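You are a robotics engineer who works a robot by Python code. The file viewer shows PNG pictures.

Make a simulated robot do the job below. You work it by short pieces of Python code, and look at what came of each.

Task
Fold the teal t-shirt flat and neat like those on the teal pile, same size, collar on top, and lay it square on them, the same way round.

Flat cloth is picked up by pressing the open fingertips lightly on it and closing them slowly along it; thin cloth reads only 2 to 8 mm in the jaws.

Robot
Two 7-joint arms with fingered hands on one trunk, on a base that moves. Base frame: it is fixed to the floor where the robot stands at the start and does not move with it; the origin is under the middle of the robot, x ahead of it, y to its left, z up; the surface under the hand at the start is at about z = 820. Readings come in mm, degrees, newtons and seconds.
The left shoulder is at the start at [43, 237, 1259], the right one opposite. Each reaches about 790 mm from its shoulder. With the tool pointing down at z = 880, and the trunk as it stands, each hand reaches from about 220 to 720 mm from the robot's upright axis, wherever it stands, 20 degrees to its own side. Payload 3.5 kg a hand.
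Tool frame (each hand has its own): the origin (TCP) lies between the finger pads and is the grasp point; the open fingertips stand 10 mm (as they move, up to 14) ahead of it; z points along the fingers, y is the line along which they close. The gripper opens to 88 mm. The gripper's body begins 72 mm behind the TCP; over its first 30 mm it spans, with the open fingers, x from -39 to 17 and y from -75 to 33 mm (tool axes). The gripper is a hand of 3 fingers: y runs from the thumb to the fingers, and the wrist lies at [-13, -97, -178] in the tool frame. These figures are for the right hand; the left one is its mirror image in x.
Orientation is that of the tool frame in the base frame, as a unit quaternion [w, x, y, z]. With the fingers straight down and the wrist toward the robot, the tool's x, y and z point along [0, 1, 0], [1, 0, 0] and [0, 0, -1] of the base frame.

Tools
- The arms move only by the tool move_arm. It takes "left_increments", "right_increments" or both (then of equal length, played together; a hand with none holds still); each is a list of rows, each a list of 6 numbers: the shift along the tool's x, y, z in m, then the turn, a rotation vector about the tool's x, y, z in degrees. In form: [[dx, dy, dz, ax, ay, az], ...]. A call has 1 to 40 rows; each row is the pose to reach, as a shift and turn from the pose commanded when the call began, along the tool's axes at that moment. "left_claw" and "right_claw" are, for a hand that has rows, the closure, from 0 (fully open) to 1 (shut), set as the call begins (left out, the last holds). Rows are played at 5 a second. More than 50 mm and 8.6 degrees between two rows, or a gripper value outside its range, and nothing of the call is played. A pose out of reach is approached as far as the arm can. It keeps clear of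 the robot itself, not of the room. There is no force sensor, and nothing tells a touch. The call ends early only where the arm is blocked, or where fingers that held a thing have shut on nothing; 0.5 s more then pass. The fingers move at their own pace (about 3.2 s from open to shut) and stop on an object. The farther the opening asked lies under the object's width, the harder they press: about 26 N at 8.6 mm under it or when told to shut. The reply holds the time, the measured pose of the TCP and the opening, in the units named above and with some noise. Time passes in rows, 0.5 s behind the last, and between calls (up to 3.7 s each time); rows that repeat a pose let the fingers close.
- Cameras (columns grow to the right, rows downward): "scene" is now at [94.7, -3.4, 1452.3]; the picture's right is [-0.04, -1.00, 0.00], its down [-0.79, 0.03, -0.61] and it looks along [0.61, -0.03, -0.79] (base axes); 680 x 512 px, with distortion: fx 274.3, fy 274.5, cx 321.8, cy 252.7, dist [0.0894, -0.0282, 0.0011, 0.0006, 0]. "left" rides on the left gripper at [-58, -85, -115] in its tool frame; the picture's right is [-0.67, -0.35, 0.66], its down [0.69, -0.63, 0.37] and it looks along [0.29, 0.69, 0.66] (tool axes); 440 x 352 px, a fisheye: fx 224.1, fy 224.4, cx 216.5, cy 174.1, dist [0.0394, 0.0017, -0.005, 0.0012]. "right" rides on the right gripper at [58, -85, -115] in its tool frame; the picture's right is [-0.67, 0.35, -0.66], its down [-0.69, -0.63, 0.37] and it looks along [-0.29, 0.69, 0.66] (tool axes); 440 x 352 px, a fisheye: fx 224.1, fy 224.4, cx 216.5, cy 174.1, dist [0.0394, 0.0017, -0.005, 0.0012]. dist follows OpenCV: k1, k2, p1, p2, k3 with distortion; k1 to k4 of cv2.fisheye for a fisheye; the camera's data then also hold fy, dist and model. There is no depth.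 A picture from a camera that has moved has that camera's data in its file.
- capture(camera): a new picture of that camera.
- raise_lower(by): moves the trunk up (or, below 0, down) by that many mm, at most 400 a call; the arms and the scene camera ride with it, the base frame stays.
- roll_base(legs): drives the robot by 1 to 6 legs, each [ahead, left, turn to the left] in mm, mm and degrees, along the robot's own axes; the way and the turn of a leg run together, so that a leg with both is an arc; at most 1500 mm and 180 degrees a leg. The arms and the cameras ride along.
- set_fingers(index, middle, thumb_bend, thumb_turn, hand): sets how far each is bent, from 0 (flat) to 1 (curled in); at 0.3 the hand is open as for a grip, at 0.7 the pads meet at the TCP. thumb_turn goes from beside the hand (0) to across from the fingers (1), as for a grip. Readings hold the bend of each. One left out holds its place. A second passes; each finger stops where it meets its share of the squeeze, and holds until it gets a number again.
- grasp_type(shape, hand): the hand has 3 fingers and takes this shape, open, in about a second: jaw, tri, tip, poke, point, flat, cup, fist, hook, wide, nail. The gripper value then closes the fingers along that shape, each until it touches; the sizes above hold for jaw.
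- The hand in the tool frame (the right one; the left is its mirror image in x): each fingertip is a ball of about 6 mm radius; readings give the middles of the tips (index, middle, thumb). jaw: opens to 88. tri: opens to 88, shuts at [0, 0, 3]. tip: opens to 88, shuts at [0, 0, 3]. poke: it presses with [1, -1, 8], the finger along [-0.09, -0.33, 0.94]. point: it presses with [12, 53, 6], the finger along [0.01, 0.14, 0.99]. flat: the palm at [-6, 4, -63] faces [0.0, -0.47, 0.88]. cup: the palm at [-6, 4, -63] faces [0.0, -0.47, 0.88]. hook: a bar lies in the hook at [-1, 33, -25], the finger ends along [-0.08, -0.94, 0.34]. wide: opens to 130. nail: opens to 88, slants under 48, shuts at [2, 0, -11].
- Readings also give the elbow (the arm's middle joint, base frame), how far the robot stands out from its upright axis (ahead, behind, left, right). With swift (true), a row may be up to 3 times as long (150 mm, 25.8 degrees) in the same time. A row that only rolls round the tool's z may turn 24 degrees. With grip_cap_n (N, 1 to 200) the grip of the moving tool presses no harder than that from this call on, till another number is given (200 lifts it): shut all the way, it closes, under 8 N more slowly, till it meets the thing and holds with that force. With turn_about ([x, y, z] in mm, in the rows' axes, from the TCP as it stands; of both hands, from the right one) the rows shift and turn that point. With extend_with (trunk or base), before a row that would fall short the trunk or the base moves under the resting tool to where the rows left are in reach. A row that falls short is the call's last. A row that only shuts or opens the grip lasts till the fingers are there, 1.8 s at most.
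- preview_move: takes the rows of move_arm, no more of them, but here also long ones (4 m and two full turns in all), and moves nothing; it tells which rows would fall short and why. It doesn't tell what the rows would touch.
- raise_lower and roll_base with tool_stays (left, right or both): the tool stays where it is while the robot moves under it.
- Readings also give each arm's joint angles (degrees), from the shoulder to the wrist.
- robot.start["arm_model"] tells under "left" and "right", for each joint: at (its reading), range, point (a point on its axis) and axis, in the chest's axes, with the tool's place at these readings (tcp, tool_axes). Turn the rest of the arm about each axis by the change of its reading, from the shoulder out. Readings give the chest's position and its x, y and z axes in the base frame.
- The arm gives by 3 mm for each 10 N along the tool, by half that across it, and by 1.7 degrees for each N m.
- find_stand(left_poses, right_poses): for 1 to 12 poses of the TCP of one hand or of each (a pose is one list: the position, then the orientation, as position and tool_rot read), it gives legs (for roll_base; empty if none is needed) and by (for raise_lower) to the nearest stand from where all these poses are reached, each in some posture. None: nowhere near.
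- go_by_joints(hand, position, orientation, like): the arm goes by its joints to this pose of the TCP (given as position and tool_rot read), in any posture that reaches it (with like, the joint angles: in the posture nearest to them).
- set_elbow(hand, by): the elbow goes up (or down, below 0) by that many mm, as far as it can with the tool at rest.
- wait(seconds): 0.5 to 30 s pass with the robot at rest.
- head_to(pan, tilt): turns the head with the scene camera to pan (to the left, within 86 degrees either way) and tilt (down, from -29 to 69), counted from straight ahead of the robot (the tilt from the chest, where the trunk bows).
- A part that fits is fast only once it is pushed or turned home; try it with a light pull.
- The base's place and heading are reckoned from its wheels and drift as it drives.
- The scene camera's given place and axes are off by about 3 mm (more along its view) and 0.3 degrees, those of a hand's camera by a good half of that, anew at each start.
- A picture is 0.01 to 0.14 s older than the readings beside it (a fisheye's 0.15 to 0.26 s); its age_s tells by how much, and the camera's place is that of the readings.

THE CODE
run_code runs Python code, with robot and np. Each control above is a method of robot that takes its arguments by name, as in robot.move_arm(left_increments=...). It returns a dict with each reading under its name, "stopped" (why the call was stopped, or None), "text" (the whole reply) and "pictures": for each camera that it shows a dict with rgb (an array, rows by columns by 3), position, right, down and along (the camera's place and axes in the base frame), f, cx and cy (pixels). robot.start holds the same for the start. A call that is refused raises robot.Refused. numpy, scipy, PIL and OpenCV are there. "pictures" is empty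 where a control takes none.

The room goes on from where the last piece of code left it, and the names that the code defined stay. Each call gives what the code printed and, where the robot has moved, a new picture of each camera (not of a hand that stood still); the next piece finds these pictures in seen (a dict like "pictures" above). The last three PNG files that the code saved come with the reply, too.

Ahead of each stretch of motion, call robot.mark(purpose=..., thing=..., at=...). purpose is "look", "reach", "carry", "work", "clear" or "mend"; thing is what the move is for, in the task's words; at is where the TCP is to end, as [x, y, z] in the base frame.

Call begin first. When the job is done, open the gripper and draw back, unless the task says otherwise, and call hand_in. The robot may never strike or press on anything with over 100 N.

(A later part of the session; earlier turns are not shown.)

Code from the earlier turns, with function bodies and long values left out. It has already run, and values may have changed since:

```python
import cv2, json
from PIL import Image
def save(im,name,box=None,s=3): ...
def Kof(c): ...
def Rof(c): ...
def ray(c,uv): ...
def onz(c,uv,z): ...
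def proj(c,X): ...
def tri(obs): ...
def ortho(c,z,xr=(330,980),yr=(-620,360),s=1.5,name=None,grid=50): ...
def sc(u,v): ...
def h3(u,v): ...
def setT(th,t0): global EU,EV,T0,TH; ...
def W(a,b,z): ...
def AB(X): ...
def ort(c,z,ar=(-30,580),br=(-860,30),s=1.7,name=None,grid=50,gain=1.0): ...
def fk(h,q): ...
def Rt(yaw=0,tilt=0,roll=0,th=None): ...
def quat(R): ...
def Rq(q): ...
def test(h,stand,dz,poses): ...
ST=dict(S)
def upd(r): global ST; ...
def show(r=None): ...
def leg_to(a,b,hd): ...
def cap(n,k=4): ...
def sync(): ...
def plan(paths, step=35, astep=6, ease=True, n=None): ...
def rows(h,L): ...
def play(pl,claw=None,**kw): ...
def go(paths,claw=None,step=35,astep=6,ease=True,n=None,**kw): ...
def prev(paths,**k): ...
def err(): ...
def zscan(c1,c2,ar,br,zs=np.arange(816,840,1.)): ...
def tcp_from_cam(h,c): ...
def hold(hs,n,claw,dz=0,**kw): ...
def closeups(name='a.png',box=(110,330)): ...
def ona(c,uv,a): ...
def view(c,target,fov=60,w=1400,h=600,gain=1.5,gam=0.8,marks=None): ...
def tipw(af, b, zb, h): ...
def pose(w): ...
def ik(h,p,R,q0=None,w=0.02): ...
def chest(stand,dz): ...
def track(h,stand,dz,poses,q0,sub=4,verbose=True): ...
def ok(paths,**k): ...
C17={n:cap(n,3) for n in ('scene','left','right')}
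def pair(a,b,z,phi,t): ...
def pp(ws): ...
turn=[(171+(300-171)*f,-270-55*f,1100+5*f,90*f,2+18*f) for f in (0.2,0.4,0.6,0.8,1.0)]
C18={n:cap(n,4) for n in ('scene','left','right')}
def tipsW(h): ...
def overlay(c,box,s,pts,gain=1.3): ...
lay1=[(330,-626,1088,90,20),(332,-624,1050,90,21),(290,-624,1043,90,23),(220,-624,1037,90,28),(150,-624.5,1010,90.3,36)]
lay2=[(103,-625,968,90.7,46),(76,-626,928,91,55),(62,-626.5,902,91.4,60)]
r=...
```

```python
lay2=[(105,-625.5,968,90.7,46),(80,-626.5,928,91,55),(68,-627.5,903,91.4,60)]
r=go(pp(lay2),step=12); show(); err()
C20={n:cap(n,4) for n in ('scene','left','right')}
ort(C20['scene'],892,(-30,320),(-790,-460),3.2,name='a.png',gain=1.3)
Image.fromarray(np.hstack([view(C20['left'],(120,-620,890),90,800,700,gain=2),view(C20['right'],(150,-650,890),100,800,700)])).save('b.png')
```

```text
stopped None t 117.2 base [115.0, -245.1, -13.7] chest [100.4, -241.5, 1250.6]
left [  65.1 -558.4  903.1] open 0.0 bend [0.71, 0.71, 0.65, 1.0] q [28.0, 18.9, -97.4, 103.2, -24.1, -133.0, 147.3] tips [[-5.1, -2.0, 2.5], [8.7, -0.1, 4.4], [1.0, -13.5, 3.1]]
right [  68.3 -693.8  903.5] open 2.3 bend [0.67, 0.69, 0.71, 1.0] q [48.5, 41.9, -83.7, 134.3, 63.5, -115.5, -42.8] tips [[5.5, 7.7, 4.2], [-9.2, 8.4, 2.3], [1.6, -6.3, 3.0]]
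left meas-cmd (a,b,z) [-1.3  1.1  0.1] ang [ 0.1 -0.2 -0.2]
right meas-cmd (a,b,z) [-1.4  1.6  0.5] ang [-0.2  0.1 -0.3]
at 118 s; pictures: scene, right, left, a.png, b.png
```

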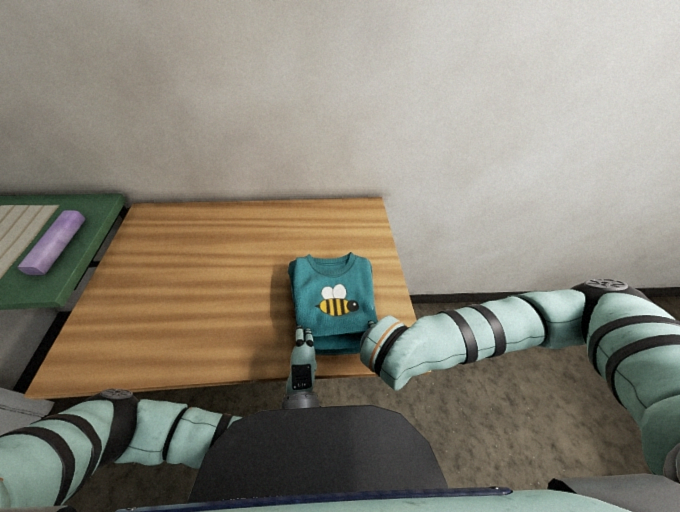

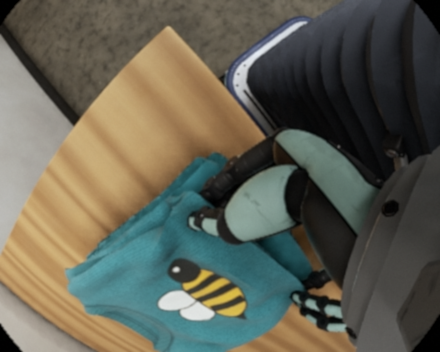

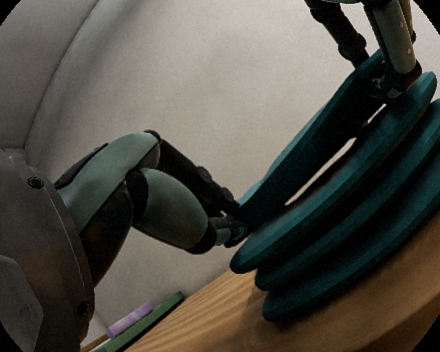

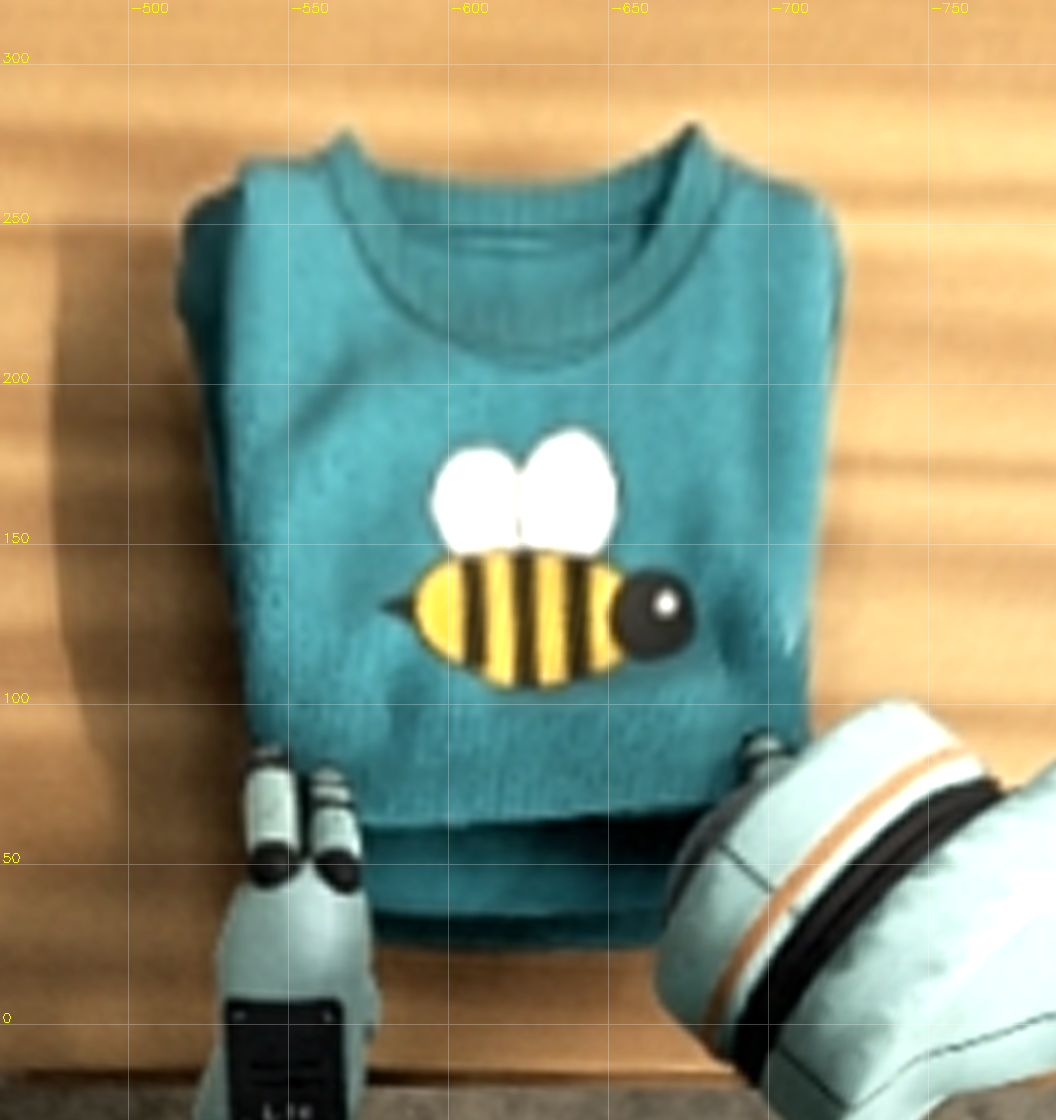

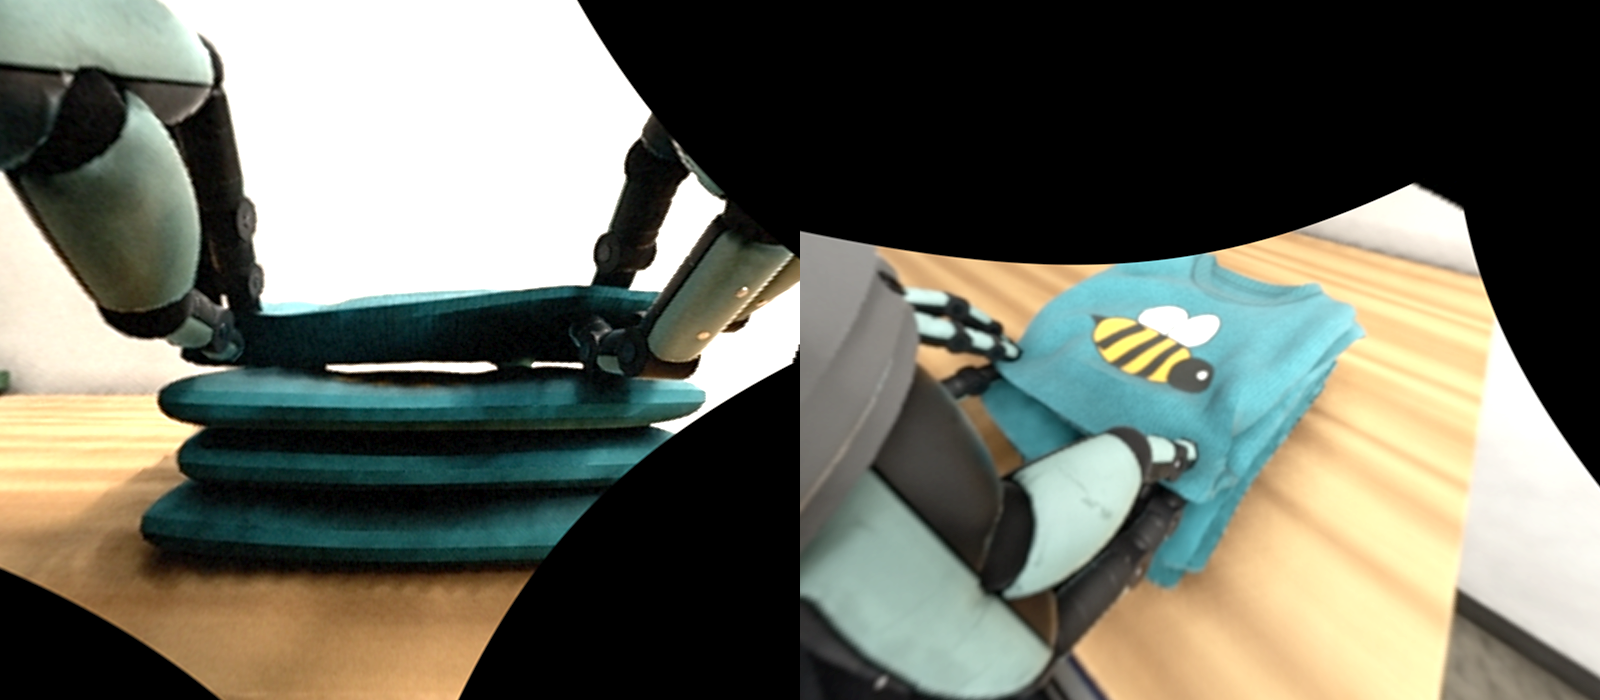

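```python
def zmap(c1,c2,pts,half=18,zs=np.arange(870,935,1.),ch=0):
    for n,(a,b) in pts.items():
        best=[]
        for z in zs:
            # follow the ray of camera 1 through (a,b,892)
            p=AB(c1['position']); t=(z-p[2])/(892-p[2]); aa,bb=p[0]+t*(a-p[0]),p[1]+t*(b-p[1])
            A=[cv2.GaussianBlur(ort(c,z,(aa-half,aa+half-0.01),(bb-half,bb+half-0.01),2,grid=0).astype(np.float32),(0,0),2)[...,ch] for c in (c1,c2)]
            A=[(x-x.mean())/(x.std()+1e-6) for x in A]; best.append(((A[0]*A[1]).mean(),z,aa,bb))
        print(n,np.round(max(best),2))
zmap(C20['scene'],C20['right'],{'head':(128,-663),'wings':(170,-625),'tail':(130,-590),'rneck':(278,-676),'rshoulder':(255,-715),'neckback':(263,-630)})
Image.fromarray(np.hstack([ort(C20['scene'],905,(20,310),(-750,-500),3,gain=1.3),ort(C20['right'],905,(20,310),(-750,-500),3,gain=1.3)])).save('a.png')
```

```text
head [   0.91  896.    125.97 -662.42]
wings [   0.98  893.    169.42 -624.92]
tail [ 8.4000e-01  9.0300e+02  1.2439e+02 -5.8982e+02]
rneck [   0.95  889.    280.32 -676.51]
rshoulder [   0.97  892.    255.   -715.  ]
neckback [   0.99  883.    269.72 -630.78]
at 118 s; pictures: a.png
```

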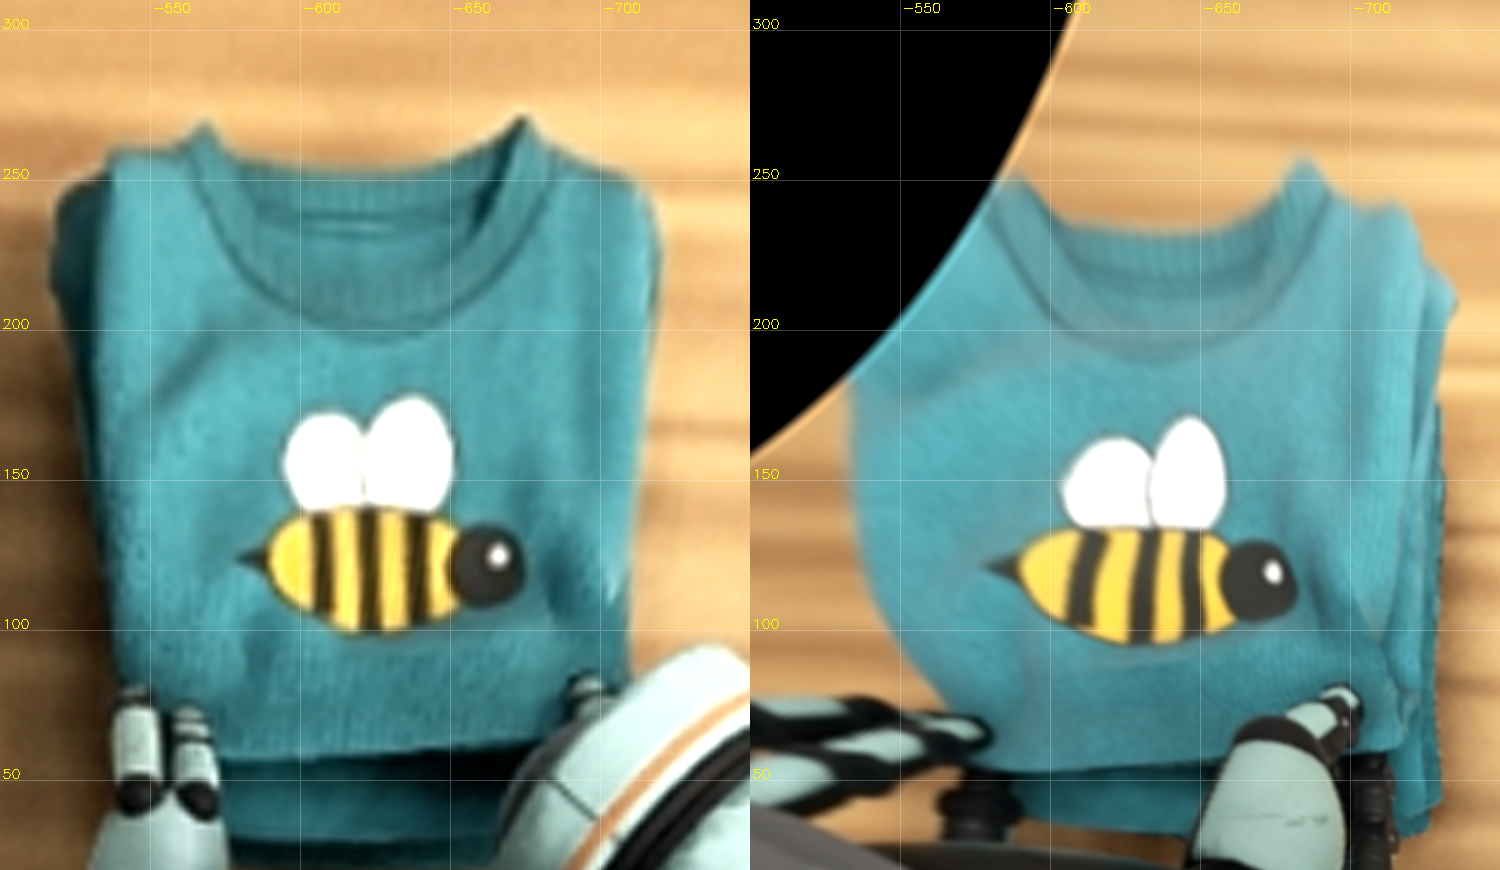

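```python
r=go(pp([(53.5,-627.5,902,91.2,61)]),step=6); show(); err()
C21={n:cap(n,3) for n in ('scene','left','right')}
ort(C21['scene'],892,(-30,320),(-790,-460),3.2,name='a.png',gain=1.3)
out=pp([(35,-627.5,905,91.2,61),(12,-627.5,913,91.2,58),(0,-627.5,935,91.2,52)])
ok(out,step=10)
Image.fromarray(np.hstack([view(C21['left'],(120,-620,890),90,800,700,gain=2),view(C21['right'],(150,-650,890),100,800,700)])).save('b.png')
```

```text
stopped None t 118.7 base [115.0, -245.1, -13.7] chest [100.9, -241.7, 1250.5]
left [  52.  -558.3  902.1] open 0.0 bend [0.71, 0.71, 0.65, 1.0] q [26.3, 18.6, -98.3, 103.0, -26.0, -134.2, 147.6] tips [[-5.1, -2.0, 2.5], [9.6, 0.1, 5.3], [1.0, -13.5, 3.1]]
right [  54.4 -694.5  902.7] open 1.9 bend [0.67, 0.69, 0.71, 1.0] q [47.0, 41.3, -85.4, 136.2, 61.9, -118.7, -39.5] tips [[5.5, 7.7, 4.2], [-10.3, 9.4, 1.8], [1.6, -6.3, 3.0]]
left meas-cmd (a,b,z) [-0.1  1.2  0.1] ang [ 0.3  0.  -0.3]
right meas-cmd (a,b,z) [-0.5  1.   0.7] ang [-0.1 -0.  -0.3]
left hand would fall short: row 5, 6, 7, 8, 9 (row 5: the arm would meet the robot's body; short by 7.0 mm and 1.0 degrees; no clear posture reaches the last pose from here; it does with the base -71.0 mm ahead and 71.0 to the left; it does with the tool turned by [17.0, 18.0, 17.0] degrees about the base axes; with extend_with the robot looks for a place from which the rows are in reach)
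at 120 s; pictures: scene, right, left, a.png, b.png
```

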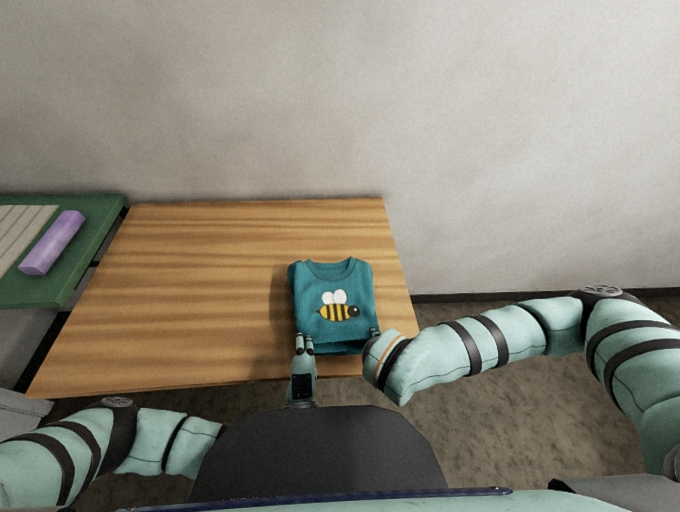

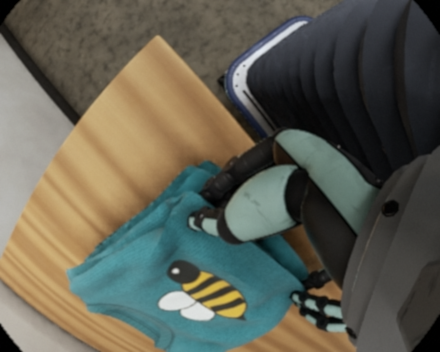

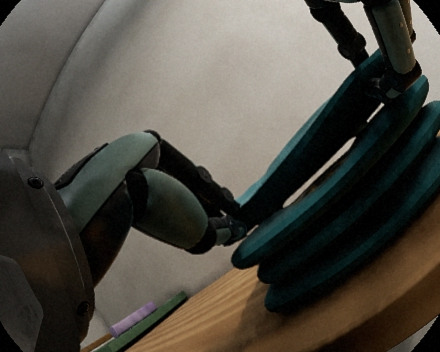

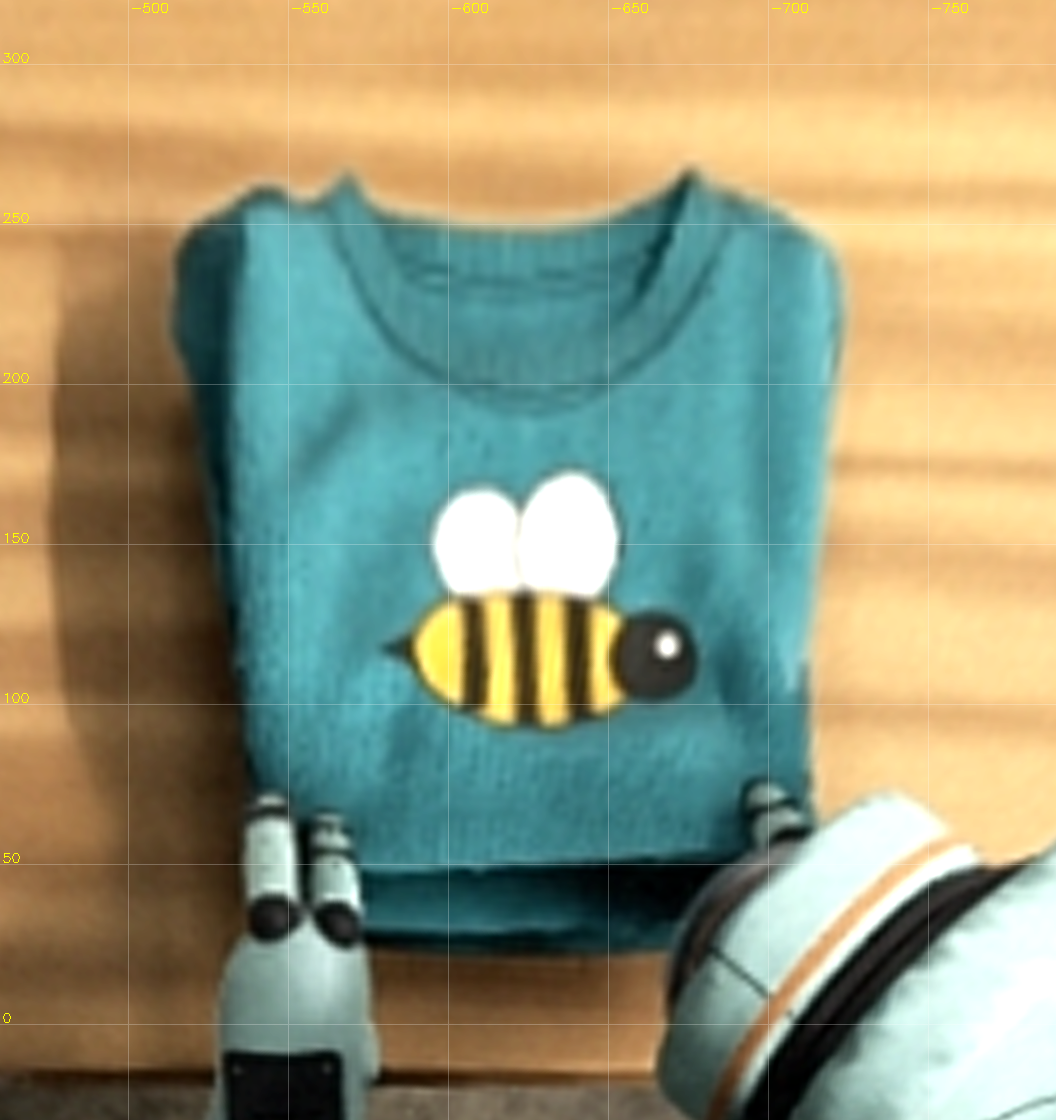

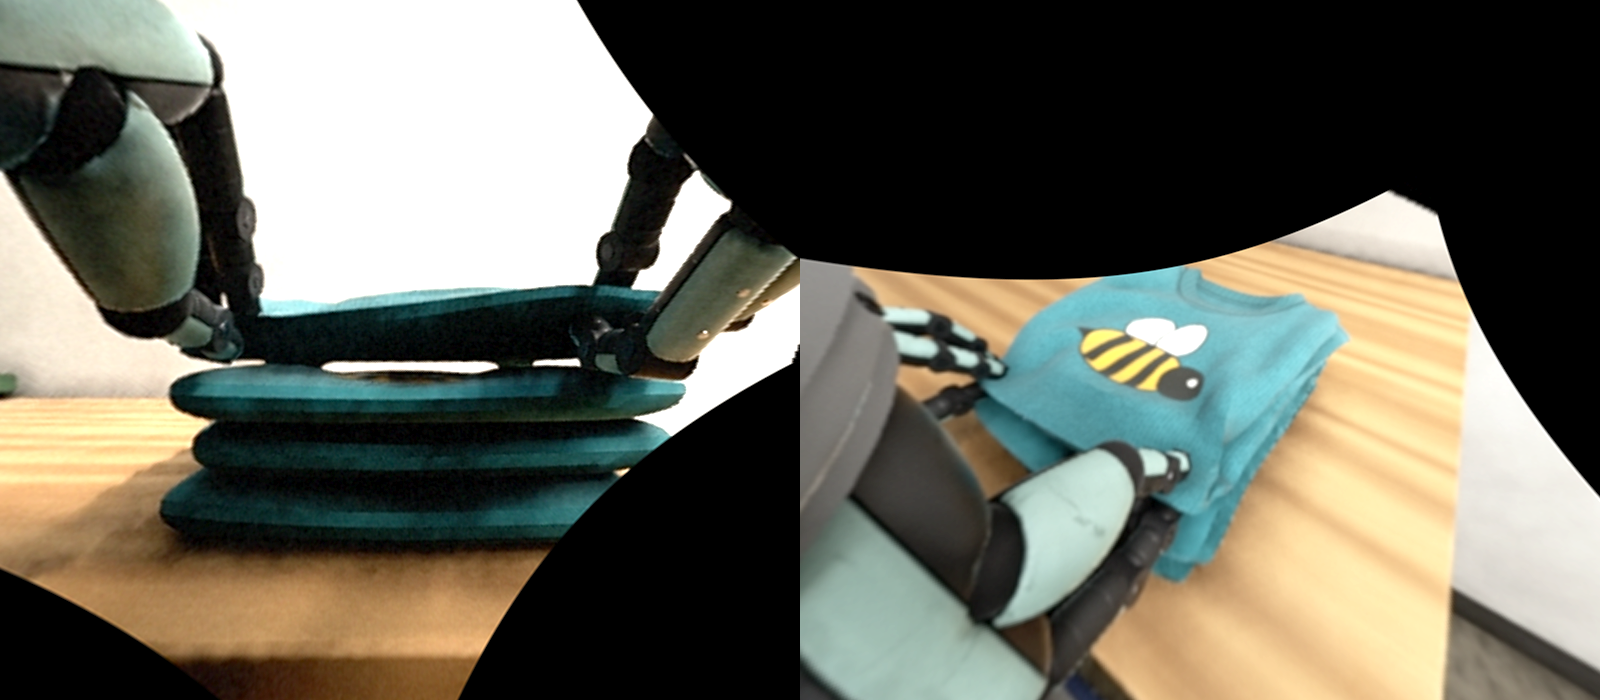

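```python
robot.mark(purpose='clear',thing='teal t-shirt',at=W(0,-558,903).tolist())
r=hold(('left','right'),4,0.74,dz=1.5); show()
r=robot.roll_base(legs=[[-55,0,0]]); show(r); sync()
C22={n:cap(n,4) for n in ('scene','left','right')}
ort(C22['scene'],892,(-30,320),(-790,-460),3.2,name='a.png',gain=1.3)
Image.fromarray(np.hstack([view(C22['left'],(120,-620,890),70,800,700,gain=2),view(C22['right'],(150,-650,890),90,800,700)])).save('b.png')
```

```text
stopped None t 121.0 base [115.0, -245.1, -13.7] chest [100.6, -241.5, 1250.5]
left [  51.3 -558.7  903.7] open 24.5 bend [0.6, 0.59, 0.59, 1.0] q [26.2, 18.5, -98.3, 103.0, -26.3, -134.4, 147.6] tips [[-5.0, 17.9, 2.5], [8.5, 18.3, 2.9], [0.9, -17.1, 2.5]]
right [  54.2 -694.2  904.3] open 23.6 bend [0.59, 0.59, 0.59, 1.0] q [47.2, 41.3, -85.3, 136.4, 62.2, -118.9, -39.3] tips [[4.7, 18.4, 2.6], [-9.1, 18.3, 2.9], [-0.1, -18.1, 2.1]]
stopped None t 122.5 base [61.1, -232.2, -13.7] chest [45.1, -227.9, 1250.5]
left [  -4.9 -558.   904.2] open 22.9 bend [0.6, 0.6, 0.61, 1.0] q [26.2, 18.6, -98.3, 103.0, -26.4, -134.3, 147.6] tips [[-4.6, 17.1, 2.3], [9.0, 17.2, 3.7], [-0.3, -19.2, 2.9]]
right [  -2.3 -694.   904.4] open 23.8 bend [0.59, 0.59, 0.59, 1.0] q [47.1, 41.2, -85.4, 136.3, 62.1, -118.9, -39.3] tips [[4.7, 18.4, 2.6], [-9.1, 18.3, 2.9], [-0.1, -18.1, 2.1]]
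at 123 s; pictures: scene, right, left, a.png, b.png
```

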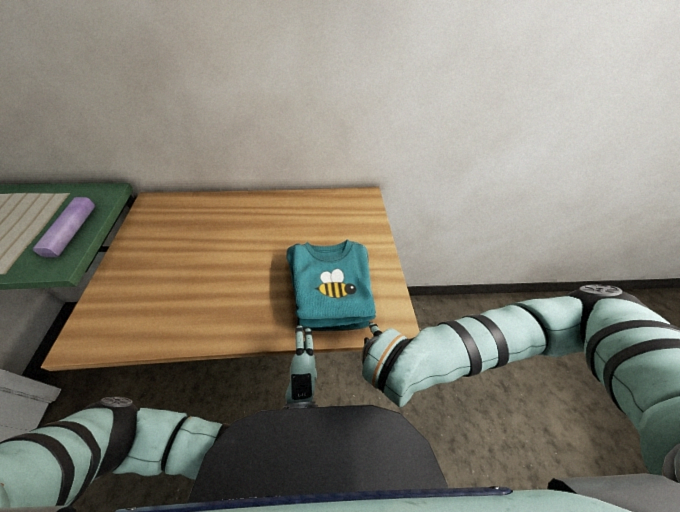

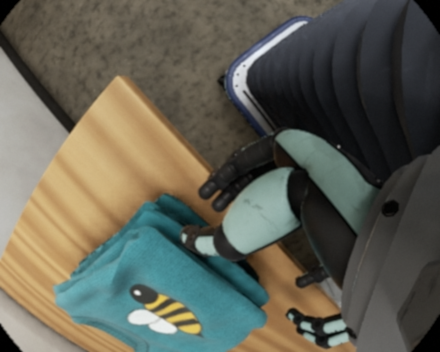

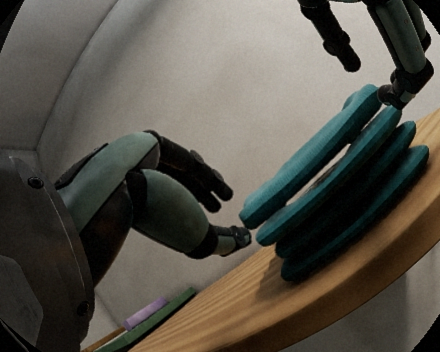

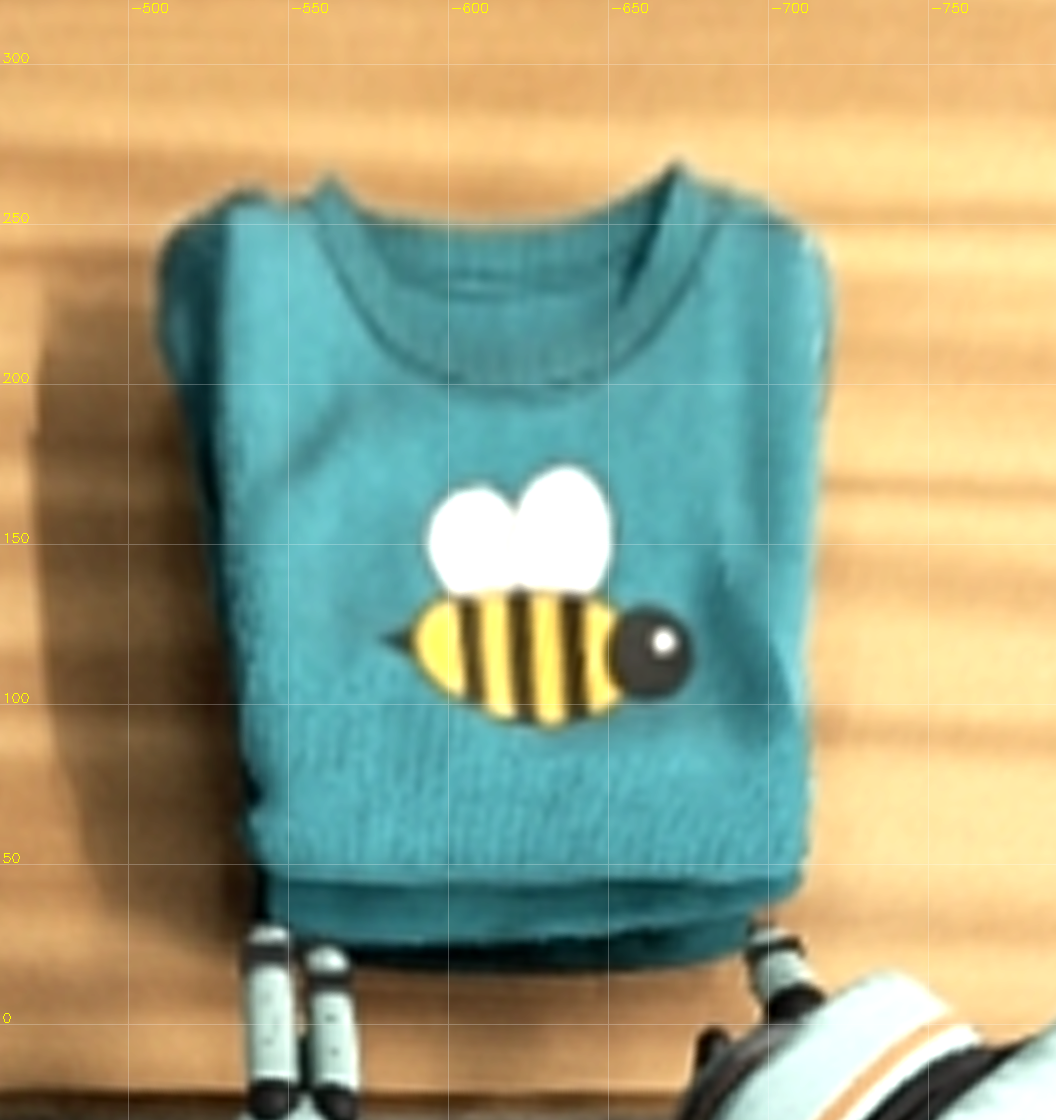

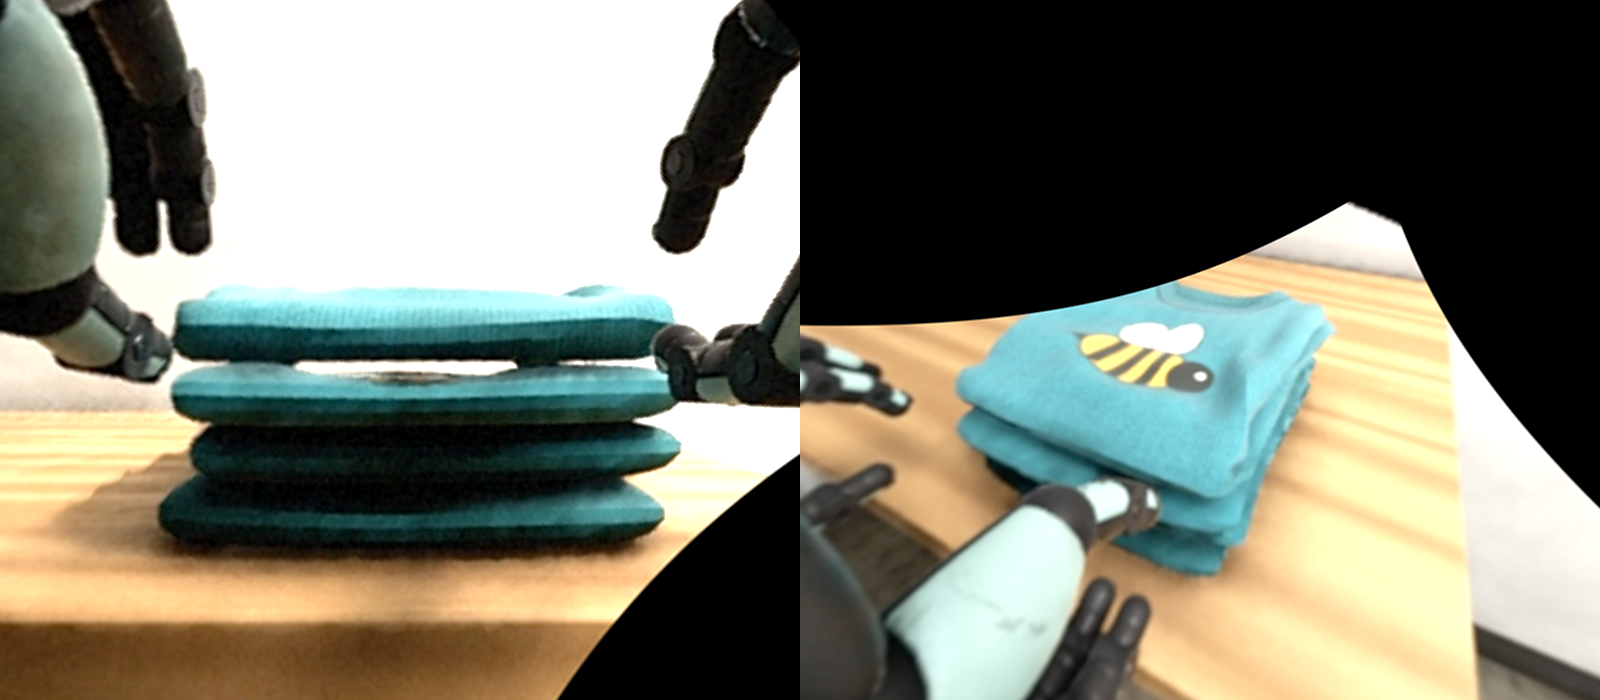

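```python
def edge_b(c,a,z=821):
    im=ort(c,z,(a-10,a+10),(-860,-770),4,grid=0).astype(float); s=(im[...,0]-im[...,2]).mean(0); g=np.diff(cv2.GaussianBlur(s[None],(0,0),4)[0]); return -770-(np.argmin(g)+.5)/4
def edge_a(c,b,z=821):
    im=ort(c,z,(-30,30),(b-10,b+10),4,grid=0).astype(float); s=im[...,0].mean(1); g=np.diff(cv2.GaussianBlur(s[None],(0,0),4)[0]); return 30-(np.argmin(g)+.5)/4
for c in (C18['scene'],C21['scene'],C22['scene']): print([edge_b(c,a) for a in (250,350,450)],[edge_a(c,b) for b in (-200,-350,-480)])
Image.fromarray(np.hstack([ort(C18['scene'],878,(0,300),(-750,-490),3,gain=1.3),ort(C22['scene'],890,(0,300),(-750,-490),3,gain=1.3)])).save('a.png')
save(np.clip(C22['scene']['rgb']*1.3,0,255).astype(np.uint8),'b.png',(270,225,400,345),9)
```

```text
[np.float64(-822.625), np.float64(-822.625), np.float64(-822.125)] [np.float64(-3.125), np.float64(-2.875), np.float64(3.375)]
[np.float64(-823.375), np.float64(-823.125), np.float64(-822.625)] [np.float64(-3.375), np.float64(-2.875), np.float64(3.875)]
[np.float64(-823.125), np.float64(-822.875), np.float64(-822.625)] [np.float64(-4.875), np.float64(-4.875), np.float64(4.125)]
at 123 s; pictures: a.png, b.png
```

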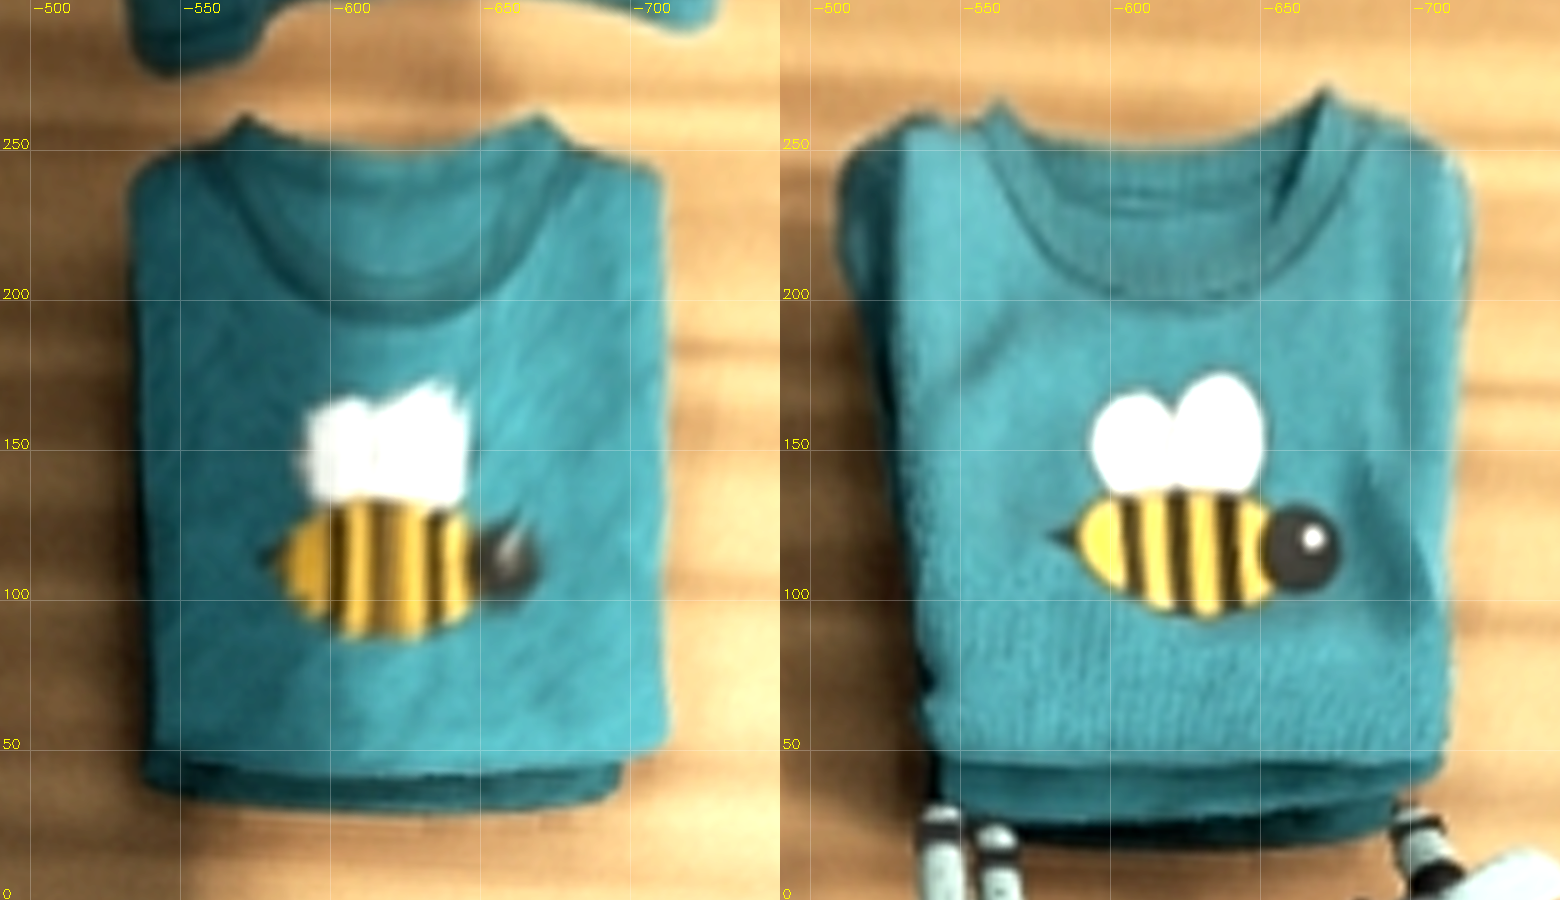

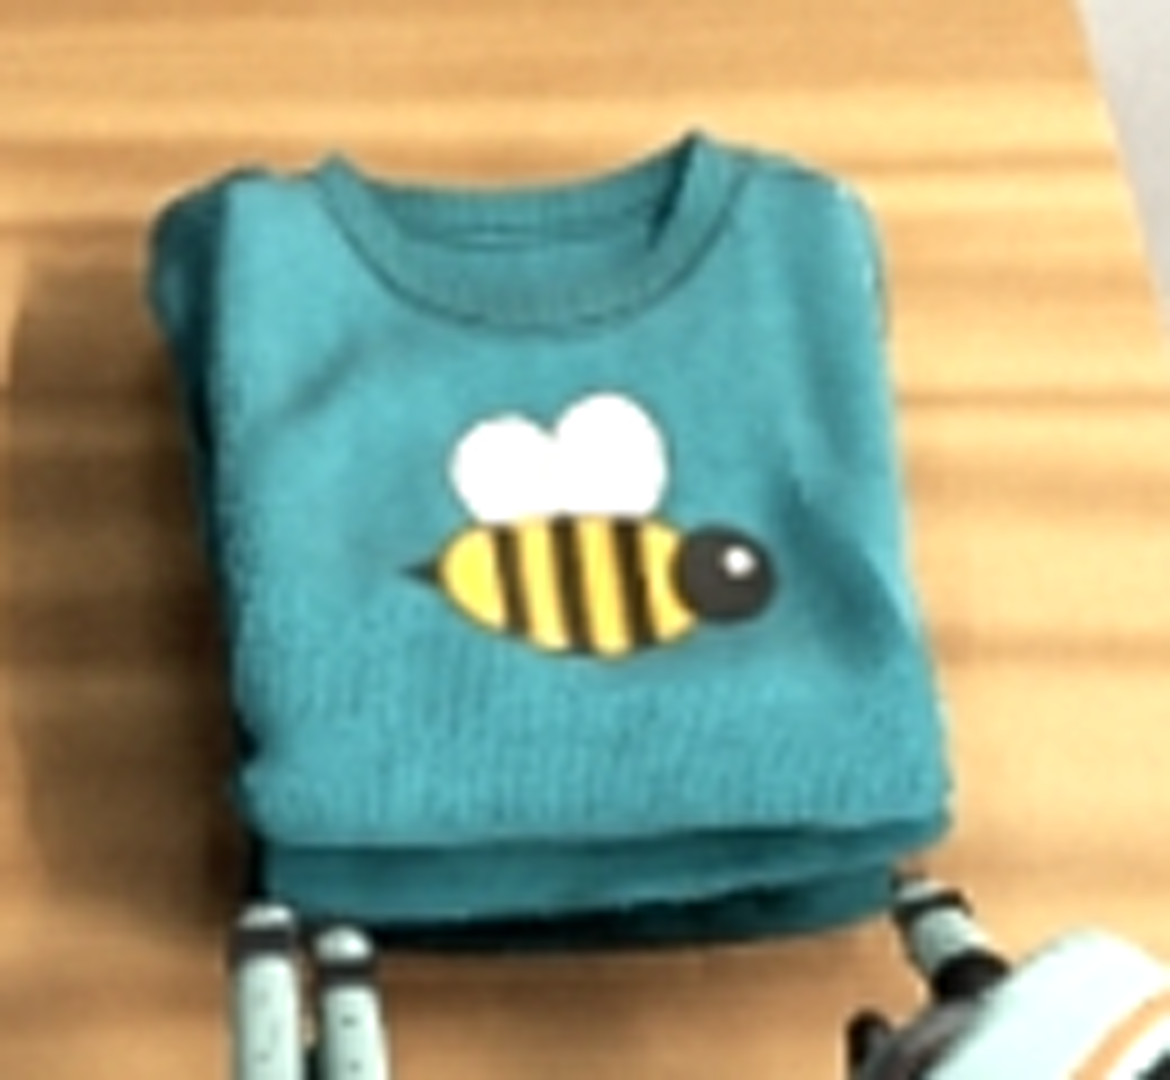

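```python
pa={'left':[(0,-520,918,-8,52),(70,-462,928,-28,45),(170,-450,910,-50,42),(215,-470,880,-60,40)],
    'right':[(-2,-725,925,160,-45),(60,-775,945,122,-12),(160,-790,925,85,20),(215,-760,882,60,40)]}
if ok(pa,step=25,astep=7):
    robot.mark(purpose='mend',thing='teal t-shirt',at=W(218,-515,876).tolist())
    r=go(pa,step=25,astep=7); show(); err()
    C23={n:cap(n,4) for n in ('scene','left','right')}
    print(AB(C23['left']['position']),AB(C23['right']['position']))
    ort(C23['scene'],890,(-30,320),(-790,-460),3.2,name='a.png',gain=1.3)
    Image.fromarray(np.hstack([view(C23['left'],(180,-540,875),70,800,700,gain=2.5),view(C23['right'],(180,-710,875),80,800,700)])).save('b.png')
```

```text
left hand would fall short: row 19, 20, 21, 22, 23, 24 (row 19: joint 7 at its end (1 is at the shoulder); short by 4.0 mm and 1.0 degrees; another posture of the arm reaches the last pose; with extend_with the robot looks for a place from which the rows are in reach)
at 123 s; pictures: scene
```

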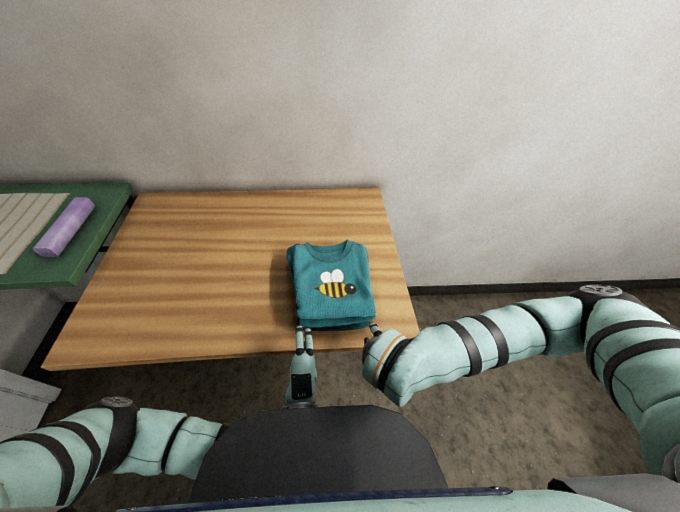

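```python
cands=[{'left':[(0,-520,918,-4,48),(70,-462,928,-15,28),(170,-455,910,-40,22),(215,-472,882,-55,25)],
    'right':[(-2,-725,925,160,-45),(60,-775,945,122,-15),(160,-785,925,85,12),(215,-757,884,60,25)]},
    {'left':[(0,-520,918,-4,48),(70,-462,928,-15,22),(170,-455,910,-35,12),(215,-472,882,-45,15)],
    'right':[(-2,-725,925,160,-45),(60,-775,945,122,-15),(160,-785,925,85,8),(215,-757,884,60,15)]}]
pa=next((p for p in cands if ok(p,step=25,astep=7)),None)
if pa:
    robot.mark(purpose='mend',thing='teal t-shirt',at=W(218,-515,880).tolist())
    r=go(pa,step=25,astep=7); show(); err()
    C23={n:cap(n,4) for n in ('scene','left','right')}
    print(AB(C23['left']['position']),AB(C23['right']['position']))
    ort(C23['scene'],890,(-30,320),(-790,-460),3.2,name='a.png',gain=1.3)
    Image.fromarray(np.hstack([view(C23['left'],(200,-530,875),70,800,700,gain=2.5),view(C23['right'],(200,-715,875),70,800,700)])).save('b.png')
```

```text
every row is in reach
stopped None t 127.7 base [61.4, -232.3, -13.7] chest [49.8, -228.9, 1250.7]
left [ 217.2 -471.5  881. ] open 22.9 bend [0.6, 0.6, 0.61, 1.0] q [49.7, 50.4, -73.4, 86.2, -62.8, 8.2, 123.0] tips [[-4.6, 17.1, 2.3], [9.0, 17.2, 3.7], [-0.3, -19.2, 2.9]]
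right [ 217.4 -757.7  882.8] open 23.8 bend [0.59, 0.59, 0.59, 1.0] q [28.6, 41.4, -31.4, 78.2, 116.0, -49.0, -53.1] tips [[4.7, 17.3, 3.2], [-9.1, 18.3, 2.9], [-0.1, -18.1, 2.1]]
left meas-cmd (a,b,z) [ 2.2  0.5 -1. ] ang [ 0.1 -0.1 -0.1]
right meas-cmd (a,b,z) [ 2.4 -0.7 -1.2] ang [-0.2  0.2 -0. ]
[  97.74319093 -401.98930163  950.1       ] [ 103.74616658 -838.65298719  950.6       ]
at 128 s; pictures: scene, right, left, a.png, b.png
```

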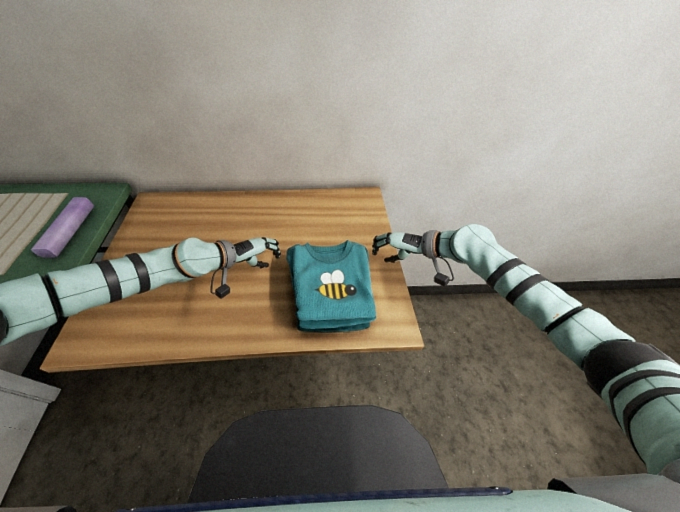

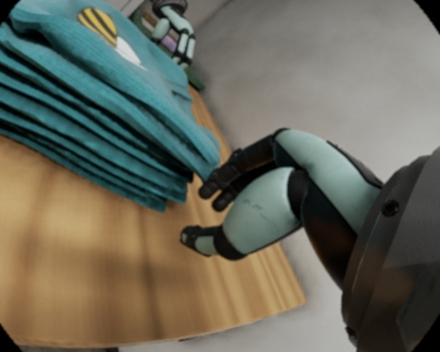

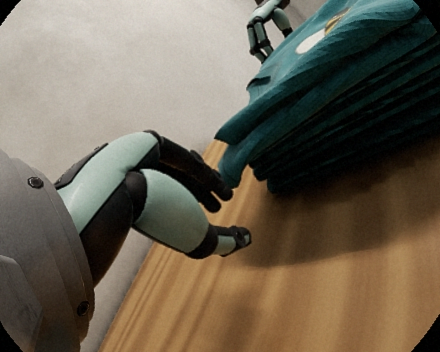

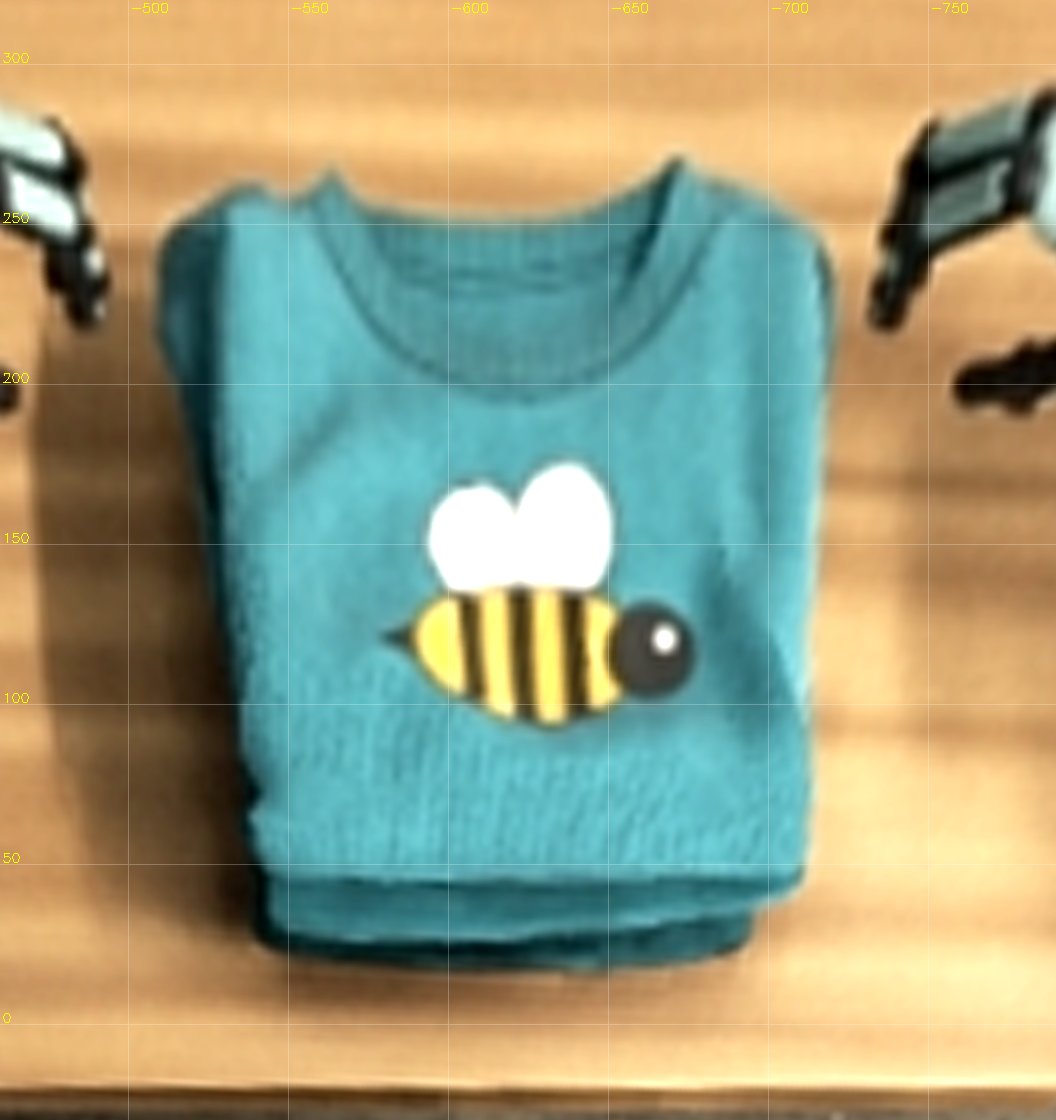

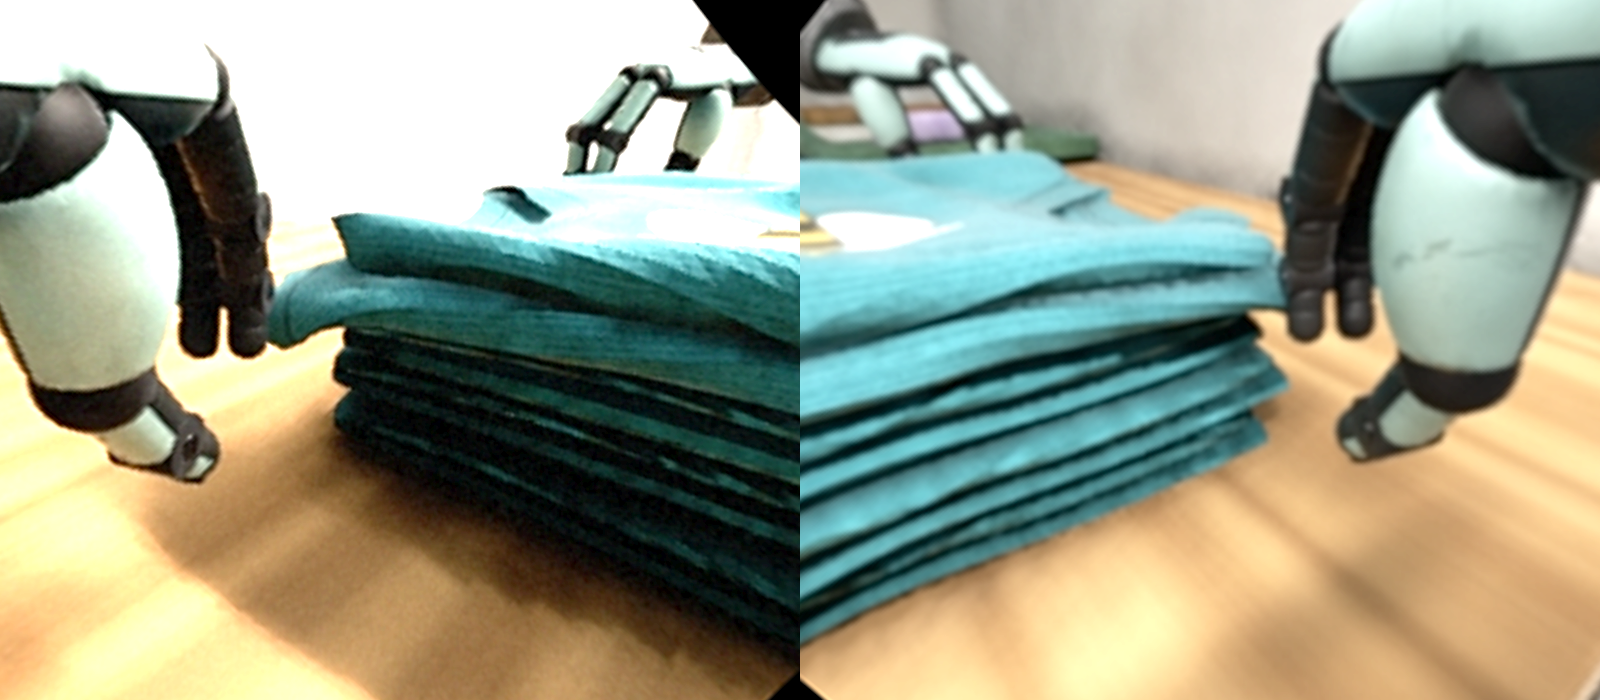

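```python
cl,cr,cs=C23['left'],C23['right'],C23['scene']
save(np.clip((cl['rgb']/255.*2.2)**0.8*255,0,255).astype(np.uint8),'a.png',(190,60,350,220),7)
save(np.clip((cr['rgb']/255.*1.4)**0.8*255,0,255).astype(np.uint8),'b.png',(90,70,250,230),7)
save(np.clip((cs['rgb']/255.*1.6)**0.8*255,0,255).astype(np.uint8),'c.png',(270,228,390,288),12)
```

```text
at 128 s; pictures: a.png, b.png, c.png
```

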